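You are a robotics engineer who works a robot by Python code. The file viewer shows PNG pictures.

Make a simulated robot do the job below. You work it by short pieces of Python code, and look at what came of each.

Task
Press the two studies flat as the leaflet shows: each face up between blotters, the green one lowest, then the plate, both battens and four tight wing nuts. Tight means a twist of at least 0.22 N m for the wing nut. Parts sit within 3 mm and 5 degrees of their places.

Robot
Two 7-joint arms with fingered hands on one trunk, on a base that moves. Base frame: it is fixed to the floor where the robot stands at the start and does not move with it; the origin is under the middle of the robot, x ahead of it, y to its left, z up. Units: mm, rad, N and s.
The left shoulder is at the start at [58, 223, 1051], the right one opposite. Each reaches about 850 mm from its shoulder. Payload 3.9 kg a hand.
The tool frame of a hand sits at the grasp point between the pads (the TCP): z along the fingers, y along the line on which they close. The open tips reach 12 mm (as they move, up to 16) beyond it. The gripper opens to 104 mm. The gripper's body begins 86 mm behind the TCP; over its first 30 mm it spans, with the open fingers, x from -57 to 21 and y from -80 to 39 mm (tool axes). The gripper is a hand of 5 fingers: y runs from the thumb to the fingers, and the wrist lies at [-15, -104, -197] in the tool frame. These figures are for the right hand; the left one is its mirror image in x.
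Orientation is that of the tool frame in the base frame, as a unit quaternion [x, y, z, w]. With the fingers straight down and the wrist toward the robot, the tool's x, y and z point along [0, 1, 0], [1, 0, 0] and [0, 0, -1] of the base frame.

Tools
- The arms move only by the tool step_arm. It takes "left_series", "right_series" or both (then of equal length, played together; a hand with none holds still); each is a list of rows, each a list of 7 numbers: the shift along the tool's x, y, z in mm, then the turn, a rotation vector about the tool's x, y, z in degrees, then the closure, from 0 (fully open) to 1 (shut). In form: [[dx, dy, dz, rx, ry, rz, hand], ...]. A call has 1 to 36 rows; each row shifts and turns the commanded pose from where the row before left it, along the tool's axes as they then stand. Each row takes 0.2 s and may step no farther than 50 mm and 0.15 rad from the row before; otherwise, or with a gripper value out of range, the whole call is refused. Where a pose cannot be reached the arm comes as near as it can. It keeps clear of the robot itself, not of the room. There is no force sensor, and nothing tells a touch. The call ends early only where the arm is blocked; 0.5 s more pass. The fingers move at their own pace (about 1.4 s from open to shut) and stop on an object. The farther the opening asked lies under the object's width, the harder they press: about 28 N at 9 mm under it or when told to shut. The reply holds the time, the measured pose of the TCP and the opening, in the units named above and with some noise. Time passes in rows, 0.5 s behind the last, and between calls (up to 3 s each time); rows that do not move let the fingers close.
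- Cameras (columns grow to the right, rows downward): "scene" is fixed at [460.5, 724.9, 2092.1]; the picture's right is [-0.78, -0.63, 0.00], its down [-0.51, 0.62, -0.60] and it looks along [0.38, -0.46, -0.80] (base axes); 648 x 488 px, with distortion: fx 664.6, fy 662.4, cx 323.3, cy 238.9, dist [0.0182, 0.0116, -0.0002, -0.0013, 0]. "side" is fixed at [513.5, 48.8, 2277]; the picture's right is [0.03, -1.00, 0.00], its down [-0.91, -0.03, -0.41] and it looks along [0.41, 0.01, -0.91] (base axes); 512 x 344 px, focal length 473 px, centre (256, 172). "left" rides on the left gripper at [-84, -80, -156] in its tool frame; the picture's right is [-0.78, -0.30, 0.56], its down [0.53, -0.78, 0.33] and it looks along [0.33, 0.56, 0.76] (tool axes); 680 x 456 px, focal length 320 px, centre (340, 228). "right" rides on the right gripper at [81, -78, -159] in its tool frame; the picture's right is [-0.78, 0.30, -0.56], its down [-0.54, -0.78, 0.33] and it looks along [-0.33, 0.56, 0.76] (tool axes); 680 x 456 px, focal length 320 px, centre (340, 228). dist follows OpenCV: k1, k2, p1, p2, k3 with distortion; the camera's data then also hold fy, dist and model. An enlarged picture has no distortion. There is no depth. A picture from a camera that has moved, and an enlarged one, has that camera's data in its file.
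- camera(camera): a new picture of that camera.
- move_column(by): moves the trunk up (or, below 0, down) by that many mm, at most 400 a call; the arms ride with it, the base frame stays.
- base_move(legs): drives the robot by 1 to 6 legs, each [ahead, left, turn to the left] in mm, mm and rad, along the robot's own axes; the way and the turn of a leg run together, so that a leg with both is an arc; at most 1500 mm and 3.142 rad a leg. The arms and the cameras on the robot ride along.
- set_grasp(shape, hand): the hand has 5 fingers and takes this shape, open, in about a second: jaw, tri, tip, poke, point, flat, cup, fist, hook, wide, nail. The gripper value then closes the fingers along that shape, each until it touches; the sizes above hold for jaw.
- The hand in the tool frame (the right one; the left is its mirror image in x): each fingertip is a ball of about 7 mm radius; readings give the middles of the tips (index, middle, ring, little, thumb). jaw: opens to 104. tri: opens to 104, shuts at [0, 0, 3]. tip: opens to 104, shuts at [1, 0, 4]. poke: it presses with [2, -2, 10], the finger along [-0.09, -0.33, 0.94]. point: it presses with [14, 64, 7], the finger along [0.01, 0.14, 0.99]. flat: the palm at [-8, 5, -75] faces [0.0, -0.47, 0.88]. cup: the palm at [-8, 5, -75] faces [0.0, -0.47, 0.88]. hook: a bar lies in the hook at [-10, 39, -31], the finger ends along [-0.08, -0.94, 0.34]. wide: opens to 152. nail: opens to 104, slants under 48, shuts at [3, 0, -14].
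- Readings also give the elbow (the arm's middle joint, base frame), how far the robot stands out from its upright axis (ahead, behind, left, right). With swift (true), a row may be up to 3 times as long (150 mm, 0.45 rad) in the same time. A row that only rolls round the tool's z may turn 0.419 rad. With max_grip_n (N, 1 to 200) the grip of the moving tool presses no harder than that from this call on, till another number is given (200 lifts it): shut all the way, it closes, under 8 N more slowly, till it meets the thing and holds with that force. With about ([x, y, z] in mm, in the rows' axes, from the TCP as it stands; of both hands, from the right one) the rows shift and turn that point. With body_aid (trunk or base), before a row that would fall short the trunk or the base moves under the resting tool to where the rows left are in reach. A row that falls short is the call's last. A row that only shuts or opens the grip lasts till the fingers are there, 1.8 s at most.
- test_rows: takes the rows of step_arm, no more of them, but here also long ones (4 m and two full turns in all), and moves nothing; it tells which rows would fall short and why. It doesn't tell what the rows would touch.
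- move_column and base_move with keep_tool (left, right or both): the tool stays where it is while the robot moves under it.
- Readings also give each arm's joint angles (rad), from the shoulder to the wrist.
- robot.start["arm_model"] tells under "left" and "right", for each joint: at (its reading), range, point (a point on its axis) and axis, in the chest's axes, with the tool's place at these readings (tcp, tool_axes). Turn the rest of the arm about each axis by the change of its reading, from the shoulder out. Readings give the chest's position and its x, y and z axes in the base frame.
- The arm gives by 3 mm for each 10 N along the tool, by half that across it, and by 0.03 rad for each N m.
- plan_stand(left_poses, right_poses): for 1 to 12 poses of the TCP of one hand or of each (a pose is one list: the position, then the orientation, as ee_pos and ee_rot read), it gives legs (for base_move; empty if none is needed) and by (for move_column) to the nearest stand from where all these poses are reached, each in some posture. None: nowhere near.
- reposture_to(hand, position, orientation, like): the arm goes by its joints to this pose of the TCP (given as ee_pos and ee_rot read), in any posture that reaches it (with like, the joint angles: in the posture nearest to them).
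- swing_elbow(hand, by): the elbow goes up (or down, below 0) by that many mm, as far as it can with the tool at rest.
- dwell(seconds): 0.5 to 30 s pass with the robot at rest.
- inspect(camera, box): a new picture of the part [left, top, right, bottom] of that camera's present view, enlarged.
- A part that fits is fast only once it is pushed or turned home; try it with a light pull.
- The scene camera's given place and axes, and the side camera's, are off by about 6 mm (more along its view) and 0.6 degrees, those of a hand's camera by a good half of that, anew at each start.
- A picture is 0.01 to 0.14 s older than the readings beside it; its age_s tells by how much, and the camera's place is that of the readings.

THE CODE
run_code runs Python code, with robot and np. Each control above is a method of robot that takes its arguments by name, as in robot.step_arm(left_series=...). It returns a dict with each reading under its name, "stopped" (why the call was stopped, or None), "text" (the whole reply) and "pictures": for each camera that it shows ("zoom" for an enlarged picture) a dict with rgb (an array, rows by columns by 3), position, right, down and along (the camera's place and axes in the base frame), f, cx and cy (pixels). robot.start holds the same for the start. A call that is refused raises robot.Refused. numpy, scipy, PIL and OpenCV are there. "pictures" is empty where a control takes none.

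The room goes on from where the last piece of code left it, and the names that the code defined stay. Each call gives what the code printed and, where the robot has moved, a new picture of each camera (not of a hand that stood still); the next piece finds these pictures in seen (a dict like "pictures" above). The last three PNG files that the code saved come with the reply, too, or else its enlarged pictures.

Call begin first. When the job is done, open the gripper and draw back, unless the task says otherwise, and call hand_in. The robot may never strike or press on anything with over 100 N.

Request:
begin()

```text
The code runs in /workdir/runs/start0.
time_s: 0.0
left_ee_pos: [564.9, 262.5, 1079.4]
left_ee_rot: [0.707, 0.708, -0.001, 0.0]
left_opening: 103.7
left_shape: jaw
left_fingertips: [[-6.3, 58.0, 2.7], [10.4, 58.4, 3.7], [28.5, 60.3, 0.8], [42.9, 57.7, -19.2], [-0.3, -59.0, 1.5]]
left_joint angles: [1.642, 0.648, -0.607, 1.621, 0.969, -1.981, 0.559]
left_elbow: [326.1, 413.7, 1043.9]
right_ee_pos: [545.1, -129.9, 1087.1]
right_ee_rot: [0.707, 0.707, -0.001, -0.001]
right_opening: 103.5
right_shape: jaw
right_fingertips: [[5.6, 57.9, 2.7], [-11.2, 59.6, 4.2], [-27.5, 58.8, -0.2], [-42.5, 57.1, -18.8], [-0.2, -59.0, 2.5]]
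right_joint angles: [1.925, 0.539, -1.052, 1.667, -1.95, 1.857, -2.173]
right_elbow: [342.1, -375.0, 1114.6]
trunk travel left (down, up): [-175.0, 216.0]
robot x, y, heading: [3.0, 2.6, -0.002]
stands out: [641.0, 423.0, 492.0, 454.0]
chest position: [21.3, 0.9, 1056.1]
chest axes: [[0.9856, -0.0001, -0.1691], [0.0, 1.0, -0.0005], [0.1691, 0.0005, 0.9856]]
at 0 s; pictures: scene, right, left, side
```

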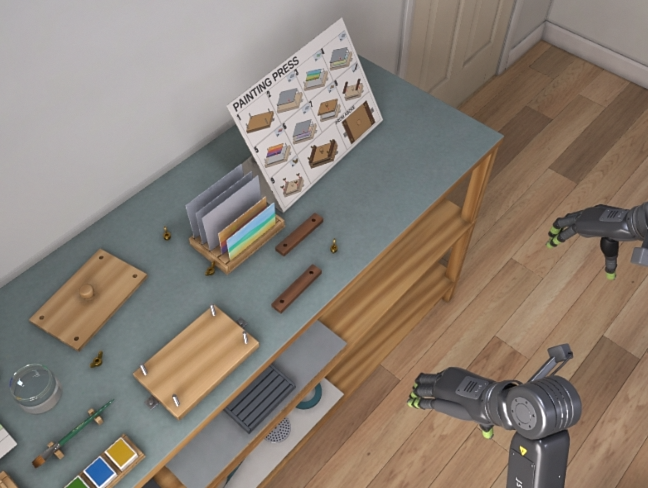

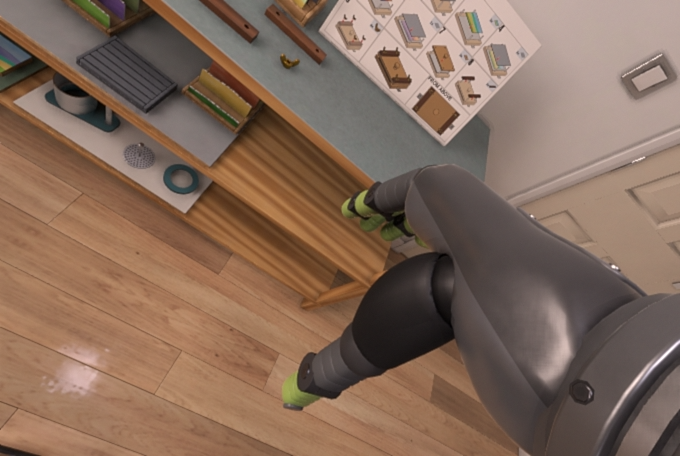

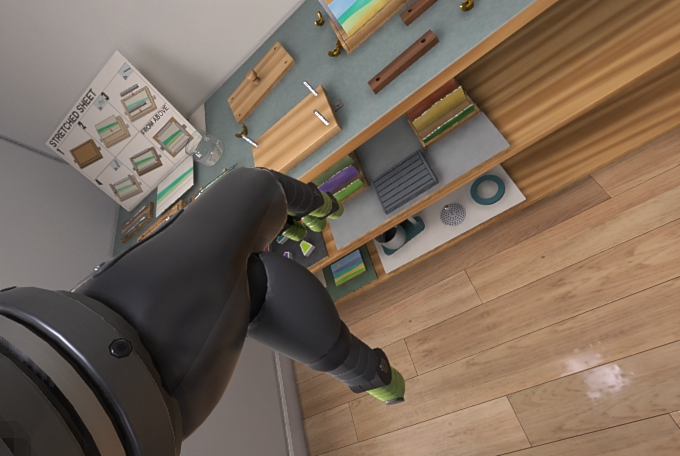

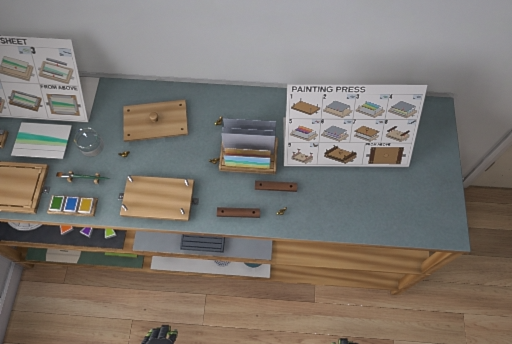

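```python
r=robot.inspect(camera="side",box=[280,78,432,172])
r=robot.inspect(camera="scene",box=[220,10,390,215])
r=robot.inspect(camera="side",box=[105,90,305,230])
print(r['text'])
print(robot.start.keys())
print(robot.start['arm_model'])
```

```text
2.46 times; it has an f, cx and cy of its own
dict_keys(['stopped', 'text', 'time_s', 'left_ee_pos', 'left_ee_rot', 'left_opening', 'left_shape', 'left_fingertips', 'left_joint angles', 'left_elbow', 'right_ee_pos', 'right_ee_rot', 'right_opening', 'right_shape', 'right_fingertips', 'right_joint angles', 'right_elbow', 'trunk travel left (down, up)', 'robot x, y, heading', 'stands out', 'chest position', 'chest axes', 'pictures', 'arm_model'])
{'left': {'at': [1.64201, 0.64804, -0.60737, 1.62211, 0.96831, -1.98077, 0.55781], 'range': [[-1.15192, 2.96706], [-0.40143, 2.56563], [-2.56563, 2.56563], [0.03491, 2.51327], [-2.86234, 2.86234], [-2.00713, 2.00713], [-3.00197, 3.00197]], 'point': [[37.2, 153.0, 0.4], [37.2, 222.6, 0.4], [115.3, 281.9, 6.2], [303.3, 411.2, 36.6], [342.9, 375.8, 119.9], [392.6, 275.9, 292.6], [432.7, 275.9, 255.0]], 'axis': [[0.0001, -1.0, -0.0005], [-0.0736, -0.0005, 0.9973], [-0.795, -0.6037, -0.059], [0.5364, -0.6544, -0.533], [-0.242, 0.4858, -0.8399], [-0.3621, -0.8483, -0.3863], [-0.7292, -0.0004, 0.6843]], 'slides': [False, False, False, False, False, False, False], 'tcp': [529.2, 261.0, 116.1], 'tool_axes': [[-0.0001, 1.0, 0.0004], [0.9854, 0.0, 0.1705], [0.1705, 0.0005, -0.9854]]}, 'right': {'at': [1.92597, 0.54018, -1.05208, 1.66731, -1.94901, 1.85651, -2.17241], 'range': [[-1.15192, 2.96706], [-0.40143, 2.56563], [-2.56563, 2.56563], [0.03491, 2.51327], [-2.86234, 2.86234], [-2.00713, 2.00713], [-3.00197, 3.00197]], 'point': [[37.2, -154.0, 0.2], [37.2, -223.5, 0.2], [116.2, -274.1, 29.7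], [305.3, -377.1, 110.9], [337.9, -309.4, 175.1], [372.0, -146.8, 296.3], [412.1, -146.8, 258.6]], 'axis': [[0.0001, -1.0, -0.0005], [0.3501, 0.0005, -0.9367], [0.8034, -0.5143, 0.3001], [-0.5428, -0.4255, 0.7241], [0.1662, 0.7907, 0.5893], [-0.5646, 0.5662, -0.6005], [0.7288, 0.0005, -0.6847]], 'slides': [False, False, False, False, False, False, False], 'tcp': [508.5, -131.7, 119.7], 'tool_axes': [[-0.0002, 1.0, 0.0006], [0.9854, 0.0001, 0.17], [0.17, 0.0006, -0.9854]]}}
at 0 s; pictures: 002_zoom.png, 003_zoom.png, 004_zoom.png
```

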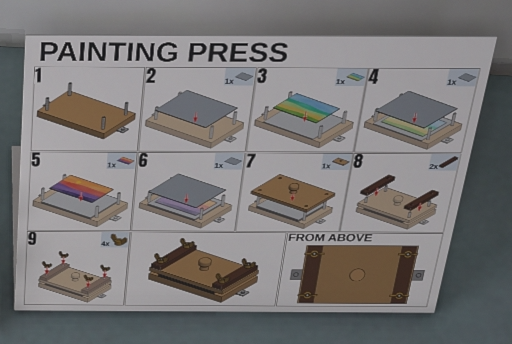

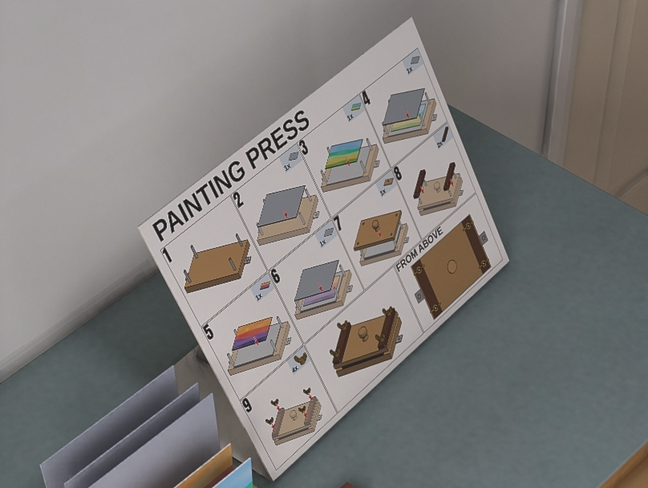

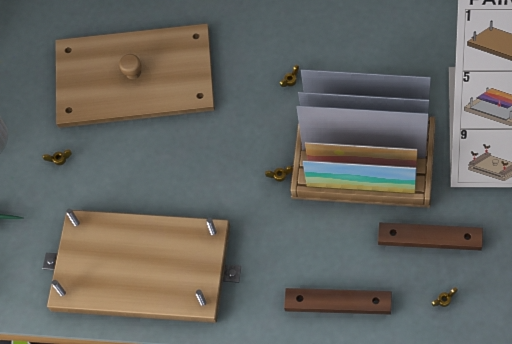

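```python
r=robot.inspect(camera="side",box=[284,90,364,144])
r=robot.inspect(camera="side",box=[350,90,430,144])
r=robot.inspect(camera="side",box=[310,128,420,170])
```

```text
at 0 s; pictures: 005_zoom.png, 006_zoom.png, 007_zoom.png
```

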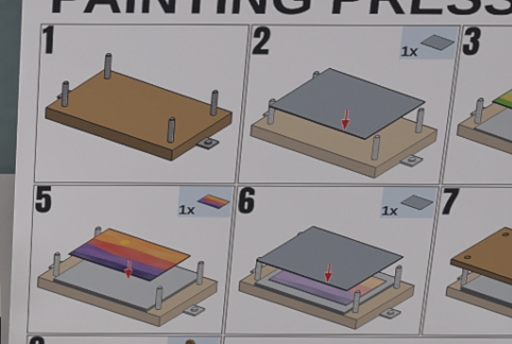

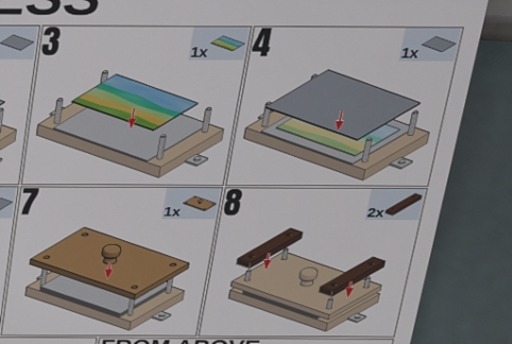

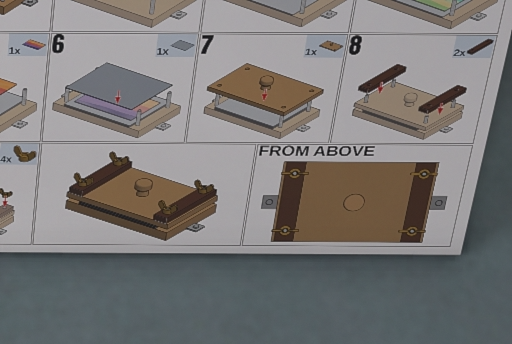

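```python
Z={}
Z['s_rack']=robot.inspect(camera="side",box=[205,115,290,175])['pictures']['zoom']
Z['c_rack']=robot.inspect(camera="scene",box=[150,150,310,290])['pictures']['zoom']
Z['c_base']=robot.inspect(camera="scene",box=[115,295,275,425])['pictures']['zoom']
for k,v in Z.items(): print(k,{a:b for a,b in v.items() if a!='rgb'},v['rgb'].shape)
for k,v in robot.start['pictures'].items(): print(k,{a:b for a,b in v.items() if a!='rgb'},v['rgb'].shape)
```

```text
s_rack {'position': array([ 513.5,   48.8, 2277. ]), 'right': array([ 0.0291, -0.9996,  0.    ]), 'down': array([-0.9097, -0.0265, -0.4145]), 'along': array([ 0.4143,  0.0121, -0.9101]), 'f': 2709.4, 'cx': 304.7, 'cy': 326.8, 'age_s': 0.072} (344, 512, 3)
c_rack {'position': array([ 460.5,  724.9, 2092.1]), 'right': array([-0.7759, -0.6309,  0.    ]), 'down': array([-0.5052,  0.6214, -0.5989]), 'along': array([ 0.3778, -0.4646, -0.8009]), 'f': 2309.0, 'cx': 647.2, 'cy': 309.5, 'age_s': 0.087} (488, 648, 3)
c_base {'position': array([ 460.5,  724.9, 2092.1]), 'right': array([-0.7759, -0.6309,  0.    ]), 'down': array([-0.5052,  0.6214, -0.5989]), 'along': array([ 0.3778, -0.4646, -0.8009]), 'f': 2486.4, 'cx': 802.4, 'cy': -210.0, 'age_s': 0.087} (488, 648, 3)
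scene {'position': array([ 460.5,  724.9, 2092.1]), 'right': array([-0.7759, -0.6309,  0.    ]), 'down': array([-0.5052,  0.6214, -0.5989]), 'along': array([ 0.3778, -0.4646, -0.8009]), 'f': 664.6, 'cx': 323.3, 'cy': 238.9, 'fy': 662.4, 'dist': array([ 0.0182,  0.0116, -0.0002, -0.0013,  0.    ]), 'model': 'radial', 'age_s': 0.087} (488, 648, 3)
right {'position': array([ 468.2,  -49. , 1245.3]), 'right': array([ 0.2968, -0.7757,  0.557 ]), 'down': array([-0.7781, -0.5345, -0.3299]), 'along': array([ 0.5536, -0.3355, -0.7622]), 'f': 320.4, 'cx': 340.0, 'cy': 228.0, 'age_s': 0.023} (456, 680, 3)
left {'position': array([ 486. ,  177.9, 1234.7]), 'right': array([-0.2953, -0.7767, -0.5563]), 'down': array([-0.7768,  0.5342, -0.3335]), 'along': array([ 0.5562,  0.3337, -0.7611]), 'f': 320.4, 'cx': 340.0, 'cy': 228.0, 'age_s': 0.028} (456, 680, 3)
side {'position': array([ 513.5,   48.8, 2277. ]), 'right': array([ 0.0291, -0.9996,  0.    ]), 'down': array([-0.9097, -0.0265, -0.4145]), 'along': array([ 0.4143,  0.0121, -0.9101]), 'f': 472.6, 'cx': 256.0, 'cy': 172.0, 'age_s': 0.072} (344, 512, 3)
at 0 s; pictures: 008_zoom.png, 009_zoom.png, 010_zoom.png
```

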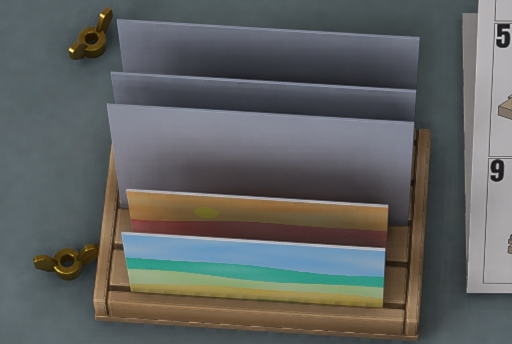

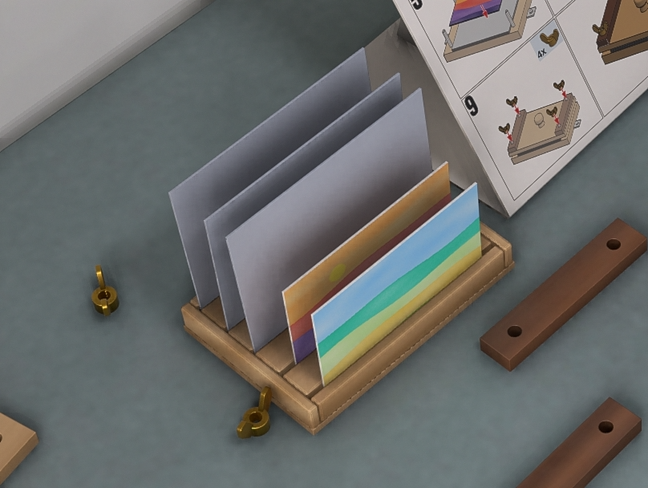

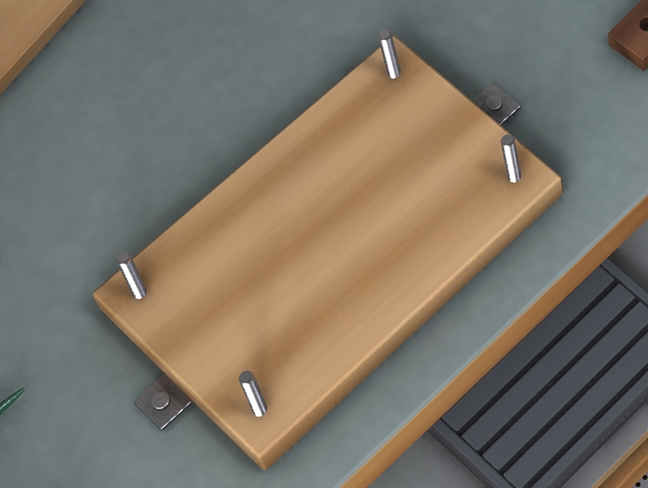

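```python
import cv2, pickle
from PIL import Image
from scipy.spatial.transform import Rotation as Rot
np.set_printoptions(precision=2,suppress=True,linewidth=150)
def ray(P,u,v):
    if 'dist' in P and P.get('dist') is not None:
        K=np.array([[P['f'],0,P['cx']],[0,P['fy'],P['cy']],[0,0,1.]])
        x,y=cv2.undistortPoints(np.array([[[u,v]]],float),K,np.array(P['dist']))[0,0]
    else:
        x=(u-P['cx'])/P['f']; y=(v-P['cy'])/P['f']
    d=x*np.array(P['right'])+y*np.array(P['down'])+np.array(P['along'])
    return np.array(P['position'],float),d/np.linalg.norm(d)
def onz(P,u,v,z):
    o,d=ray(P,u,v); return o+d*(z-o[2])/d[2]
def tri(*obs):
    A=np.zeros((3,3));b=np.zeros(3);R=[]
    for P,u,v in obs:
        o,d=ray(P,u,v);M=np.eye(3)-np.outer(d,d);A+=M;b+=M@o;R.append((o,M))
    p=np.linalg.solve(A,b)
    return p,[round(float(np.linalg.norm(M@(p-o))),2) for o,M in R]
def proj(P,p):
    q=np.array(p,float)-P['position'];z=q@P['along']
    return np.array([P['cx']+P['f']*(q@P['right'])/z,P['cy']+P['f']*(q@P['down'])/z])
def zoom(cam,box):
    return robot.inspect(camera=cam,box=[int(round(b)) for b in box])['pictures']['zoom']
Z['s_base']=zoom('side',[110,168,205,232])
Z['s_plate']=zoom('side',[110,95,205,165])
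Z['s_bat']=zoom('side',[208,170,304,230])
```

```text
at 0 s; pictures: 011_zoom.png, 012_zoom.png, 013_zoom.png
```

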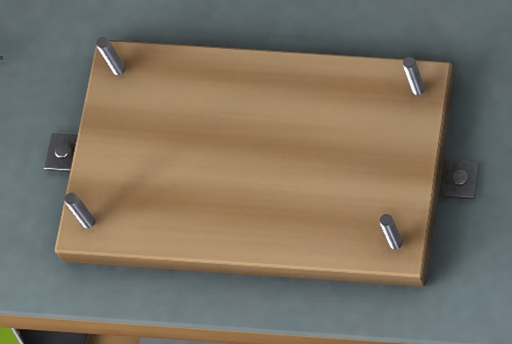

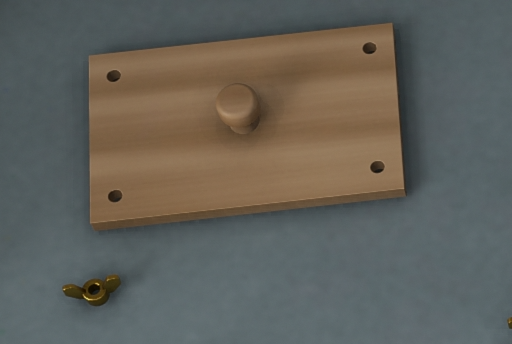

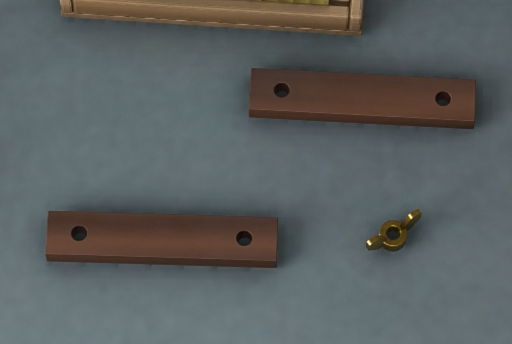

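```python
Z['c_plate']=zoom('scene',[15,240,185,375])
Z['c_bat']=zoom('scene',[235,205,375,320])
Z['c_nut']=zoom('scene',[140,210,240,290])
```

```text
at 0 s; pictures: 014_zoom.png, 015_zoom.png, 016_zoom.png
```

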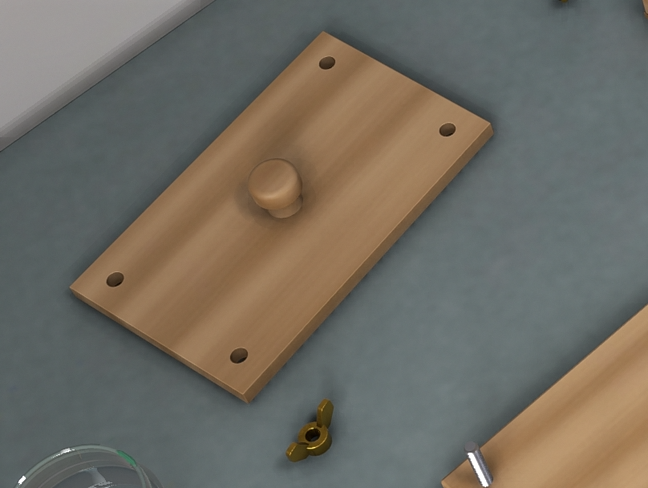

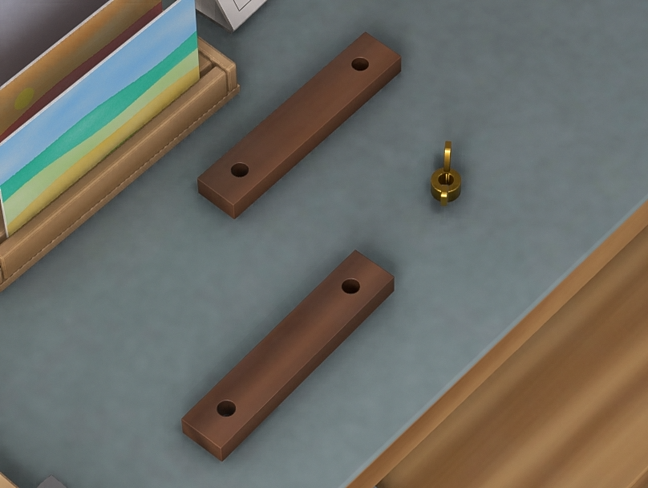

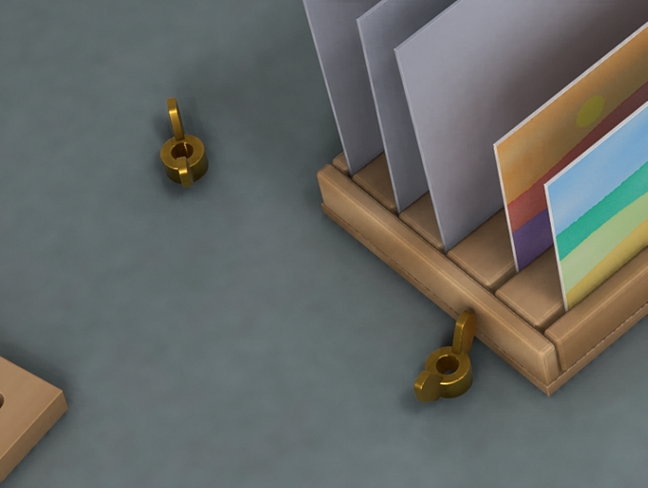

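```python
def T(n,a,pa,b,pb):
    p,e=tri((Z[a],*pa),(Z[b],*pb)); print(n,p,e); return p
pts={}
# base corners top
pts['b_fl']=T('base far-left','s_base',(98,41),'c_base',(93,294))
pts['b_fr']=T('base far-right','s_base',(453,63),'c_base',(395,37))
pts['b_nl']=T('base near-left','s_base',(55,250),'c_base',(262,458))
pts['b_nr']=T('base near-right','s_base',(423,274),'c_base',(562,178))
T('base near-right bottom','s_base',(425,286),'c_base',(562,193))
T('base near-left bottom','s_base',(61,262),'c_base',(266,471))
for n,a,b in [('fl top',(103,42),(124,257)),('fr top',(409,62),(385,35)),('nl top',(71,198),(246,376)),('nr top',(387,219),(508,140)),
              ('fl bot',(119,71),(140,294)),('fr bot',(418,91),(394,74)),('nl bot',(89,224),(260,412)),('nr bot',(397,245),(515,178))]:
    pts[n]=T('bolt '+n,'s_base',a,'c_base',b)
for n,a,b in [('fl',(113,76),(115,279)),('fr',(369,48),(327,63)),('nl',(115,196),(239,355)),('nr',(377,167),(447,130)),('knob',(235,99),(273,179)),
   ('c fl',(89,56),(70,289)),('c fr',(392,23),(324,31)),('c nl',(90,223),(247,396)),('c nr',(404,189),(492,123)),('nut',(94,289),(313,434))]:
    pts['p '+n]=T('plate '+n,'s_plate',a,'c_plate',b)
for n,a,b in [('A l',(79,233),(226,408)),('A r',(244,238),(351,286)),('B l',(281,90),(240,170)),('B r',(443,99),(360,64)),('nut',(393,232),(446,179)),
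  ('A nl',(46,254),(221,447)),('A nr',(277,260),(394,277)),('A fl',(49,211),(182,419)),('A fr',(278,218),(356,250)),('A nl bot',(47,262),(222,461))]:
    pts['bat '+n]=T('bat '+n,'s_bat',a,'c_bat',b)
for n,a,b in [('g tl',(122,233),(312,315)),('g tr',(385,249),(477,183)),('r tl',(127,190),(283,291)),('r tr',(388,205),(447,162)),
  ('b1 tl',(107,104),(226,237)),('b1 tr',(414,122),(421,88)),('b2 tl',(111,72),(204,220)),('b2 tr',(416,90),(399,73)),('b3 tl',(117,19),(169,193)),('b3 tr',(419,37),(364,47)),
  ('g bl',(131,292),(325,385)),('rack nl',(95,318),(314,434)),('rack nr',(417,339),(514,266)),('nut3',(67,259),(255,417)),('nut4',(91,40),(104,296))]:
    pts[n]=T(n,'s_rack',a,'c_rack',b)
```

```text
base far-left [1155.78  503.61  804.56] [1.6, 1.6]
base far-right [1145.05  276.78  804.45] [3.59, 3.59]
base near-left [1014.26  510.13  803.38] [3.22, 3.22]
base near-right [1003.94  283.39  803.88] [4.45, 4.45]
base near-right bottom [1003.43  284.55  786.17] [3.26, 3.26]
base near-left bottom [1013.45  510.91  786.24] [2.24, 2.24]
bolt fl top [1134.88  486.18  850.5 ] [1.82, 1.82]
bolt fr top [1124.52  296.29  852.78] [3.18, 3.18]
bolt nl top [1033.15  491.53  848.8 ] [1.87, 1.87]
bolt nr top [1023.34  300.68  850.03] [3.34, 3.34]
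bolt fl bot [1134.98  487.14  805.46] [1.74, 1.74]
bolt fr bot [1124.52  296.73  808.27] [2.78, 2.78]
bolt nl bot [1033.37  492.4   802.26] [1.98, 1.98]
bolt nr bot [1023.07  300.98  805.19] [3.1, 3.1]
plate fl [1415.77  539.75  803.4 ] [1.06, 1.06]
plate fr [1442.95  351.71  804.94] [2.5, 2.5]
plate nl [1315.8   524.66  801.23] [1.27, 1.27]
plate nr [1342.92  336.65  802.92] [2.56, 2.56]
plate knob [1378.7   438.37  833.16] [2.85, 2.85]
plate c fl [1434.47  561.17  799.82] [1.35, 1.35]
plate c fr [1464.51  336.35  805.85] [2.74, 2.74]
plate c nl [1291.99  539.24  800.62] [2.66, 2.66]
plate c nr [1324.13  315.07  804.17] [2.97, 2.97]
plate nut [1241.72  529.98  798.1 ] [1.43, 1.43]
bat A l [1034.38  173.09  802.42] [3.94, 3.94]
bat A r [1032.96   70.82  803.51] [4.65, 4.65]
bat B l [1132.03   50.39  805.2 ] [4.73, 4.73]
bat B r [1128.67  -52.19  804.78] [5.04, 5.04]
bat nut [1040.    -21.38  800.27] [5.33, 5.33]
bat A nl [1020.5   192.72  801.9 ] [3.73, 3.73]
bat A nr [1019.62   50.05  801.33] [5.0, 5.0]
bat A fl [1048.64  192.64  801.35] [3.99, 3.99]
bat A fr [1046.72   50.13  802.86] [4.83, 4.83]
bat A nl bot [1020.23  193.15  787.99] [3.61, 3.61]
g tl [1192.84  171.82  897.92] [3.62, 3.62]
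g tr [1184.89   22.25  899.15] [5.06, 5.06]
r tl [1219.79  170.42  899.5 ] [3.38, 3.38]
r tr [1213.12   21.01  898.82] [4.96, 4.96]
b1 tl [1252.99  181.11  939.91] [3.39, 3.39]
b1 tr [1244.39    8.09  940.5 ] [4.97, 4.97]
b2 tl [1273.89  180.1   939.8 ] [3.28, 3.28]
b2 tr [1265.22    7.21  940.23] [4.86, 4.86]
b3 tl [1308.16  178.59  939.9 ] [3.7, 3.7]
b3 tr [1298.49    5.98  942.42] [4.86, 4.86]
g bl [1193.82  171.49  817.6 ] [3.48, 3.48]
rack nl [1187.09  194.23  791.87] [4.27, 4.27]
rack nr [1177.99    0.04  791.56] [5.2, 5.2]
nut3 [1222.55  212.82  800.17] [3.82, 3.82]
nut4 [1375.28  207.61  802.39] [3.1, 3.1]
at 0 s; pictures: none, as the robot has not moved
```

```python
S=robot.start['pictures']
for uv in [(5,221),(200,233),(470,250),(455,96),(100,78),(285,166),(410,167),(287,85),(427,85)]:
    print(uv,onz(S['side'],*uv,788))
for uv in [(501,136),(140,482),(361,57)]:
    print(uv,onz(S['scene'],*uv,788))
print(tri((S['side'],287,85),(S['scene'],227,106)),tri((S['side'],427,85),(S['scene'],342,17)),tri((S['side'],285,166),(S['scene'],285,211)))
print('glass',tri((S['side'],86,136),(S['scene'],31,383)))
AM=robot.start['arm_model']
def fk(side,q,full=False):
    m=AM[side];R=np.eye(3);t=np.zeros(3);P=[];A=[]
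    for i in range(7):
        a=np.array(m['axis'][i]);a=a/np.linalg.norm(a);p=np.array(m['point'][i])
        P.append(R@p+t);A.append(R@a)
        Ri=Rot.from_rotvec(a*(q[i]-m['at'][i])).as_matrix()
        t=t+R@(p-Ri@p);R=R@Ri
    pos=R@np.array(m['tcp'])+t;Rt=R@np.array(m['tool_axes']).T
    return (pos,Rt,np.array(P),np.array(A)) if full else (pos,Rt)
for s in ['left','right']:
    p,R,P,A=fk(s,AM[s]['at'],True)
    print(s,'upper',np.linalg.norm(P[3]-P[1]),'fore',np.linalg.norm(P[5]-P[3]),'wrist in tool',R.T@(P[5]-p),R.T@(P[6]-p),'axis',R.T@A[6])
    print(fk(s,np.zeros(7),True))
a=zoom('scene',[395,335,595,488]); b=zoom('scene',[535,190,648,290])
```

```text
(5, 221) [989.26 892.83 788.  ]
(200, 233) [966.93 245.24 788.  ]
(470, 250) [ 935.52 -628.21  788.  ]
(455, 96) [1524.79 -665.38  788.  ]
(100, 78) [1567.09  673.66  788.  ]
(285, 166) [1217.22  -31.67  788.  ]
(410, 167) [1226.02 -466.34  788.  ]
(287, 85) [1555.83  -37.97  788.  ]
(427, 85) [1571.22 -566.78  788.  ]
(501, 136) [ 918.91 -618.95  788.  ]
(140, 482) [979.78 642.24 788.  ]
(361, 57) [1427.88 -649.04  788.  ]
(array([1352.21,  -22.19, 1071.46]), [4.35, 4.35]) (array([1360.05, -448.75, 1072.99]), [7.26, 7.26]) (array([1205.1 ,  -31.74,  801.23]), [5.38, 5.38])
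glass (array([1275.67,  652.93,  852.05]), [4.71, 4.71])
left upper 328.1609513638087 fore 303.012507992657 wrist in tool [  14.98 -104.51 -197.21] [  14.97  -71.41 -153.32] axis [-0.  -0.6 -0.8]
(array([   4.15,  207.95, -849.95]), array([[ 0. ,  0.8, -0.6],
       [ 1. ,  0. ,  0. ],
       [ 0. , -0.6, -0.8]]), array([[  37.2 ,  153.  ,    0.4 ],
       [  37.16,  222.6 ,    0.43],
       [  37.41,  222.65,  -97.8 ],
       [  57.99,  222.73, -327.07],
       [  38.21,  222.77, -423.86],
       [  38.78,  222.83, -629.47],
       [  38.96,  222.85, -684.44]]), array([[ 0., -1., -0.],
       [ 1.,  0.,  0.],
       [-0., -0.,  1.],
       [ 0., -1., -0.],
       [-0., -0.,  1.],
       [ 0., -1., -0.],
       [-0., -0.,  1.]]))
right upper 328.21496004905083 fore 303.08437769043786 wrist in tool [ -14.97 -104.49 -197.24] [ -15.    -71.38 -153.27] axis [-0.   0.6  0.8]
(array([   4.11, -208.02, -850.36]), array([[-0. ,  0.8, -0.6],
       [ 1. ,  0. ,  0. ],
       [ 0. , -0.6, -0.8]]), array([[  37.2 , -154.  ,    0.2 ],
       [  37.24, -223.5 ,    0.16],
       [  37.49, -223.47,  -98.18],
       [  58.09, -223.3 , -327.39],
       [  38.28, -223.23, -424.22],
       [  38.73, -223.15, -629.87],
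       [  38.91, -223.11, -684.91]]), array([[ 0., -1., -0.],
       [-1., -0., -0.],
       [ 0.,  0., -1.],
       [ 0., -1., -0.],
       [ 0.,  0., -1.],
       [ 0., -1., -0.],
       [ 0.,  0., -1.]]))
at 0 s; pictures: 017_zoom.png, 018_zoom.png
```

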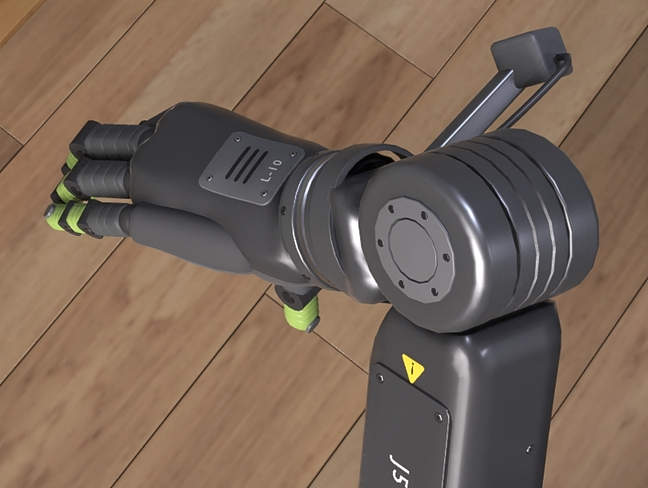

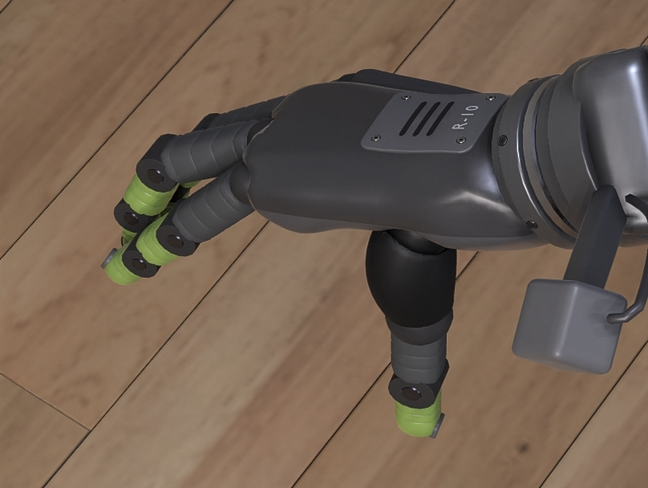

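```python
r=robot.camera(camera='side'); print(r.keys()); print(r['text'])
ST=dict(robot.start)
GR={'left':0.0,'right':0.0}
def upd(r):
    for k,v in r.items():
        if k not in('pictures',): ST[k]=v
    if r.get('stopped'): print('STOPPED:',r['stopped'])
    return r
def pose(s):
    return np.array(ST[s+'_ee_pos'],float),Rot.from_quat(ST[s+'_ee_rot']).as_matrix()
def rows_between(p0,R0,p1,R1,g0,g1,mm=40,rad=0.12,n=None):
    rv=Rot.from_matrix(R0.T@R1).as_rotvec()
    if n is None: n=max(1,int(np.ceil(max(np.linalg.norm(p1-p0)/mm,np.linalg.norm(rv)/rad))))
    out=[];R=R0.copy()
    for i in range(n):
        d=R.T@((p1-p0)/n)
        out.append([*map(float,d),*map(float,np.degrees(rv/n)),float(g0+(g1-g0)*(i+1)/n)])
        R=R@Rot.from_rotvec(rv/n).as_matrix()
    return out
def mkR(z,y):
    z=np.array(z,float);z/=np.linalg.norm(z);y=np.array(y,float);y=y-z*(y@z);y/=np.linalg.norm(y)
    return np.column_stack([np.cross(y,z),y,z])
def play(s,rows,**kw):
    r=None
    for i in range(0,len(rows),36):
        r=upd(robot.step_arm(**{s+'_series':rows[i:i+36]},**kw))
        GR[s]=rows[i:i+36][-1][6]
        if r.get('stopped'): break
    return r
def goto(s,p=None,R=None,g=None,mm=40,rad=0.12,v=True,**kw):
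    p0,R0=pose(s)
    p=p0 if p is None else np.array(p,float); R=R0 if R is None else R; g=GR[s] if g is None else g
    r=play(s,rows_between(p0,R0,p,R,GR[s],g,mm,rad),**kw)
    p1,R1=pose(s)
    if v: print(s,'at',p1,'err',p1-p,'rot err deg',np.degrees(Rot.from_matrix(R1@R.T).as_rotvec()),'open',ST[s+'_opening'])
    return r
def testto(s,p,R,g=None):
    p0,R0=pose(s);g=GR[s] if g is None else g
    rows=rows_between(p0,R0,np.array(p,float),R,GR[s],g,mm=45,rad=0.14)
    return robot.test_rows(**{s+'_series':rows[:36]})['text']
Rside=mkR([1,0,0],[0,1,0])
print(Rside)
print(testto('left',[700,200,1100],Rside))
```

```text
dict_keys(['stopped', 'text', 'taken', 'pictures'])
taken
[[ 0.  0.  1.]
 [ 0.  1.  0.]
 [-1.  0.  0.]]
every row is in reach
left fingertips at the last pose, as now bent (base frame): [[702.0, 257.0, 1108.0], [703.0, 258.0, 1091.0], [699.0, 259.0, 1074.0], [680.0, 256.0, 1058.0], [701.0, 140.0, 1101.0]]
at 0 s; pictures: scene, side
```

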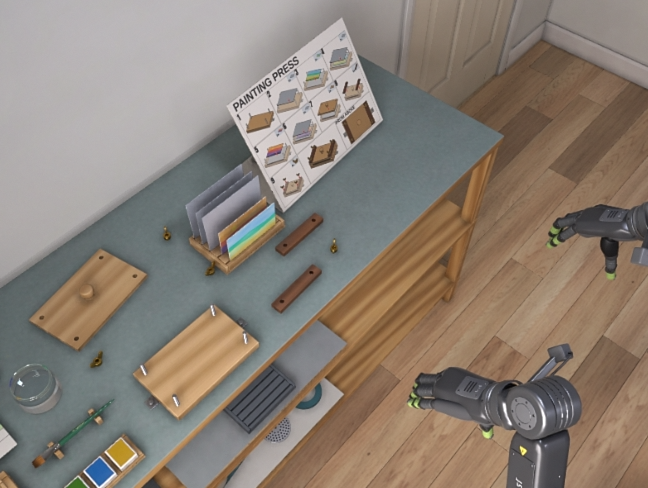

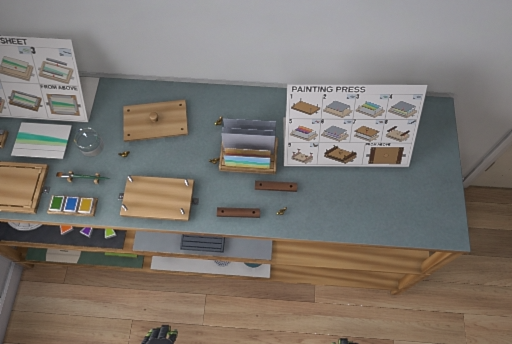

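```python
p=np.array([770,230,1150.])
xx=p-S['side']['position'];xx/=np.linalg.norm(xx)
y=np.array([0,1,0.]);y-=xx*(y@xx);y/=np.linalg.norm(y);z=np.cross(xx,y)
Rs=np.column_stack([xx,y,z])
r=goto('left',p,Rs)
print(r['text'])
def zoomat(cam,p,w=110):
    P=S[cam] if cam in('side','scene') else robot.camera(camera=cam)['pictures'][cam]
    u,v=proj(P,p);H,W=P['rgb'].shape[:2];h=w*H/W
    u=min(max(u,w/2),W-w/2);v=min(max(v,h/2),H-h/2)
    return zoom(cam,[u-w/2,v-h/2,u+w/2,v+h/2])
def grid(P,p,R,name,ys=range(-100,81,20),zs=range(-140,21,20)):
    im=P['rgb'].copy();im=cv2.resize(im,None,fx=2,fy=2,interpolation=cv2.INTER_CUBIC)
    for y in ys:
        for z in zs:
            u,v=proj(P,p+R@np.array([0,y,z]))*2
            cv2.circle(im,(int(u),int(v)),3 if (y==0 and z==0) else 1,(255,0,0) if y==0 or z==0 else (255,255,0),-1)
    Image.fromarray(im).save(name)
pp,RR=pose('left')
a=zoomat('side',pp+RR@[0,-10,-60],120);grid(a,pp,RR,'a.png')
r=play('left',[[0,0,0,0,0,0,1.0]])
print(r['text'])
pp,RR=pose('left')
a=zoomat('side',pp+RR@[0,-10,-60],120);grid(a,pp,RR,'b.png')
```

```text
left at [ 769.9  228.5 1149.5] err [-0.1 -1.5 -0.5] rot err deg [-0.16 -0.12 -0.13] open 104.0
time_s: 4.8
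left_ee_pos: [769.9, 228.5, 1149.5]
left_ee_rot: [0.048, 0.621, 0.059, 0.78]
left_opening: 104.0
left_shape: jaw
left_fingertips: [[-6.3, 58.0, 2.7], [10.4, 58.4, 3.7], [28.5, 60.3, 0.8], [42.9, 57.7, -19.2], [-0.3, -59.0, 1.5]]
left_joint angles: [1.274, 0.136, -0.538, 1.265, -0.946, -1.141, 2.609]
left_elbow: [357.3, 257.2, 919.4]
right_ee_pos: [544.8, -132.3, 1086.5]
right_ee_rot: [0.707, 0.707, -0.001, -0.001]
right_opening: 103.5
right_shape: jaw
right_fingertips: [[5.6, 57.9, 2.7], [-11.2, 59.6, 4.2], [-27.5, 58.8, -0.2], [-42.5, 57.1, -18.8], [-0.2, -59.0, 2.5]]
right_joint angles: [1.929, 0.541, -1.051, 1.669, -1.948, 1.859, -2.171]
right_elbow: [342.1, -375.0, 1114.6]
left joints allow a turn about the tool's z of: [3.665, -2.967]
trunk travel left (down, up): [-175.0, 216.0]
robot x, y, heading: [3.0, 2.6, -0.002]
stands out: [784.0, 423.0, 330.0, 455.0]
chest position: [21.2, -0.8, 1056.1]
chest axes: [[0.9854, 0.0, -0.17], [0.0, 1.0, 0.0003], [0.17, -0.0003, 0.9854]]
time_s: 8.9
left_ee_pos: [770.0, 228.6, 1149.3]
left_ee_rot: [0.048, 0.621, 0.059, 0.78]
left_opening: 0.1
left_shape: jaw
left_fingertips: [[-5.5, 2.8, 3.8], [10.8, 1.9, 4.2], [26.7, 4.1, -0.4], [41.7, 7.0, -12.2], [-0.4, -5.9, 2.9]]
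left_joint angles: [1.274, 0.136, -0.538, 1.265, -0.946, -1.141, 2.611]
left_elbow: [357.3, 257.2, 919.4]
right_ee_pos: [544.9, -132.3, 1086.4]
right_ee_rot: [0.707, 0.707, -0.001, -0.001]
right_opening: 103.5
right_shape: jaw
right_fingertips: [[5.6, 57.9, 2.7], [-11.2, 59.6, 4.2], [-27.5, 58.8, -0.2], [-42.5, 57.1, -18.8], [-0.2, -59.0, 2.5]]
right_joint angles: [1.929, 0.541, -1.051, 1.669, -1.948, 1.859, -2.173]
right_elbow: [342.1, -375.0, 1114.6]
left joints allow a turn about the tool's z of: [3.665, -2.967]
trunk travel left (down, up): [-175.0, 216.0]
robot x, y, heading: [3.0, 2.6, -0.002]
stands out: [787.0, 423.0, 330.0, 455.0]
chest position: [21.2, -0.8, 1056.1]
chest axes: [[0.9854, 0.0001, -0.1701], [0.0, 1.0, 0.0003], [0.1701, -0.0003, 0.9854]]
at 9 s; pictures: scene, left, side, a.png, b.png
```

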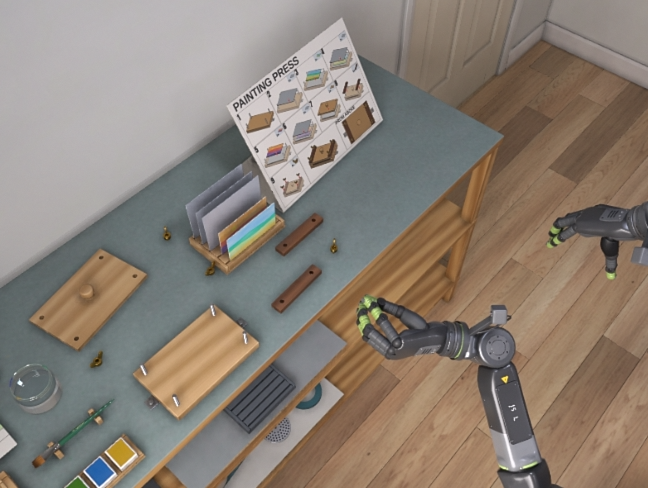

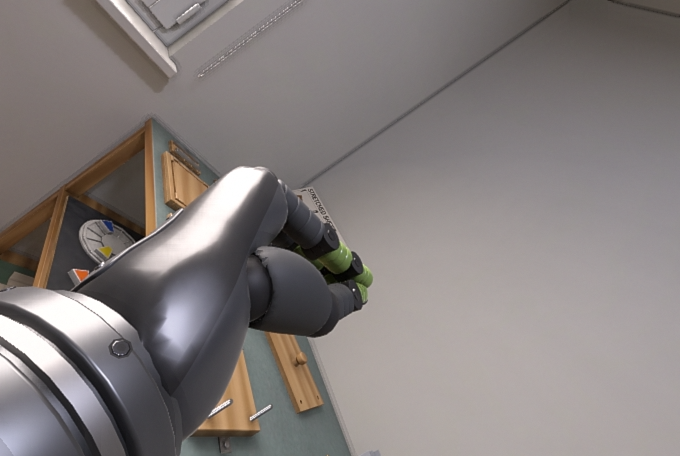

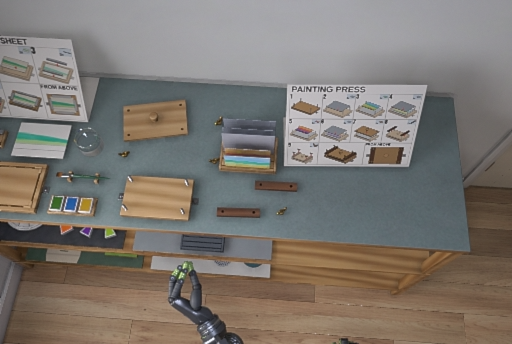

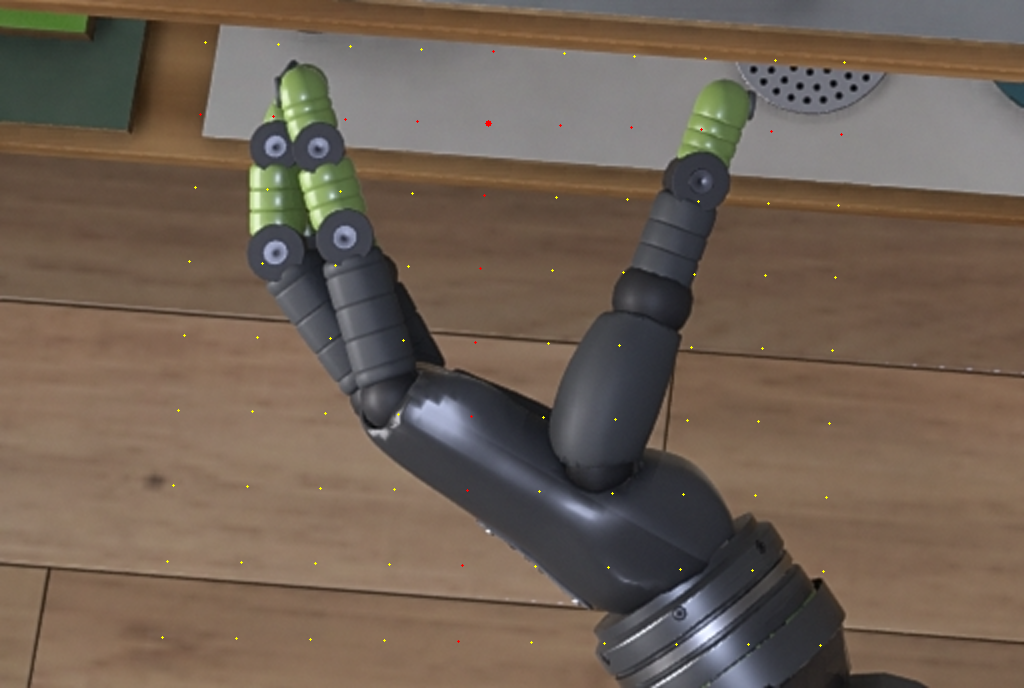

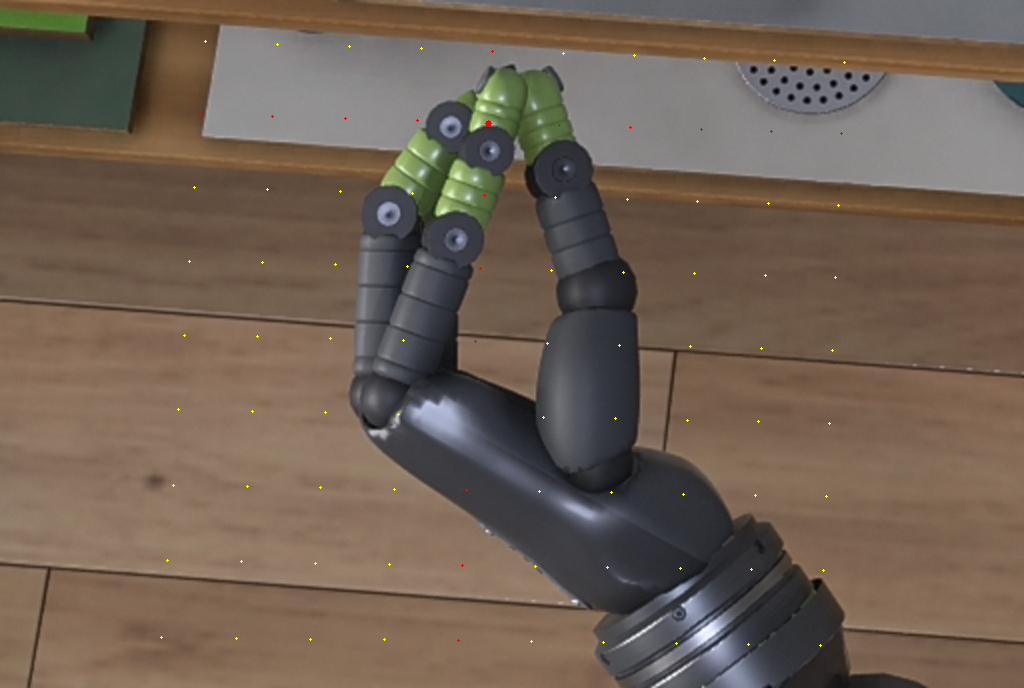

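```python
ims=[]
def snap(label):
    pp,RR=pose('left')
    a=zoomat('side',pp+RR@[0,-5,-50],100)
    im=a['rgb'][:,56:456].copy();cv2.putText(im,label,(5,20),cv2.FONT_HERSHEY_SIMPLEX,0.6,(255,255,0),2);ims.append(im)
    print(label,ST['left_opening'],ST['left_fingertips'])
for sh,gs in [('tip',[0.75,1]),('tri',[0.75,1]),('nail',[0.6,1]),('poke',[0,1]),('wide',[0,0.15,0.3]),('point',[0])]:
    upd(robot.set_grasp(shape=sh,hand='left'));GR['left']=0
    for g in gs:
        play('left',[[0,0,0,0,0,0,g]]);snap(f'{sh} {g}')
Image.fromarray(np.vstack([np.hstack(ims[0:3]),np.hstack(ims[3:6])])).save('a.png')
Image.fromarray(np.vstack([np.hstack(ims[6:9]),np.hstack(ims[9:12])])).save('b.png')
```

```text
tip 0.75 25.9 [[-0.2, 19.2, 3.5], [9.3, -4.4, -48.1], [24.6, -7.5, -54.7], [37.3, -7.6, -61.7], [-0.2, -20.6, 3.4]]
tip 1 0.1 [[-1.6, 3.1, 4.0], [9.3, -4.4, -48.1], [25.0, -7.0, -55.5], [35.4, -8.2, -61.5], [-0.3, -6.8, 2.6]]
tri 0.75 26.2 [[-9.1, 19.2, 4.3], [9.3, 19.7, 3.9], [25.3, -7.6, -55.1], [36.5, -7.6, -60.8], [-0.2, -20.5, 3.0]]
tri 1 0.1 [[-8.6, 1.8, 4.4], [10.0, 1.0, 3.3], [25.4, -7.3, -57.2], [35.8, -8.2, -63.3], [0.6, -2.6, 2.2]]
nail 0.6 40.7 [[-0.8, 27.4, -13.3], [8.8, -3.5, -47.2], [25.5, -7.2, -55.0], [35.8, -8.2, -61.6], [-0.8, -28.3, -15.1]]
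nail 1 0.3 [[-4.1, 3.5, -13.8], [8.9, -4.1, -48.1], [24.3, -7.1, -55.6], [35.8, -8.2, -61.6], [-2.1, -6.9, -14.2]]
poke 0 0.3 [[-2.0, 0.1, 3.0], [8.7, -4.2, -45.6], [24.5, -6.7, -55.4], [37.6, -8.0, -60.4], [-8.2, -2.4, -39.5]]
poke 1 0.3 [[-2.0, 0.1, 3.0], [9.1, -3.6, -46.0], [24.5, -6.7, -55.4], [37.6, -8.0, -60.4], [-6.3, -2.2, -40.4]]
wide 0 151.8 [[-5.8, 82.1, -14.3], [10.9, 82.6, -13.1], [26.9, 82.4, -17.0], [45.1, 74.9, -35.0], [0.2, -83.0, -15.4]]
wide 0.15 128.3 [[-6.2, 69.2, -4.0], [10.7, 69.6, -4.4], [27.2, 72.2, -7.9], [42.9, 68.4, -26.7], [0.4, -67.5, -3.2]]
wide 0.3 98.2 [[-4.4, 53.9, 3.8], [11.5, 58.9, 3.3], [27.5, 60.7, 0.2], [42.7, 56.2, -19.6], [-0.4, -57.5, 1.6]]
point 0 96.0 [[-13.6, 62.9, 0.6], [9.3, -6.8, -57.1], [25.6, -8.9, -62.4], [37.8, -9.5, -67.3], [-18.3, 31.6, -27.2]]
at 33 s; pictures: scene, left, side, a.png, b.png
```

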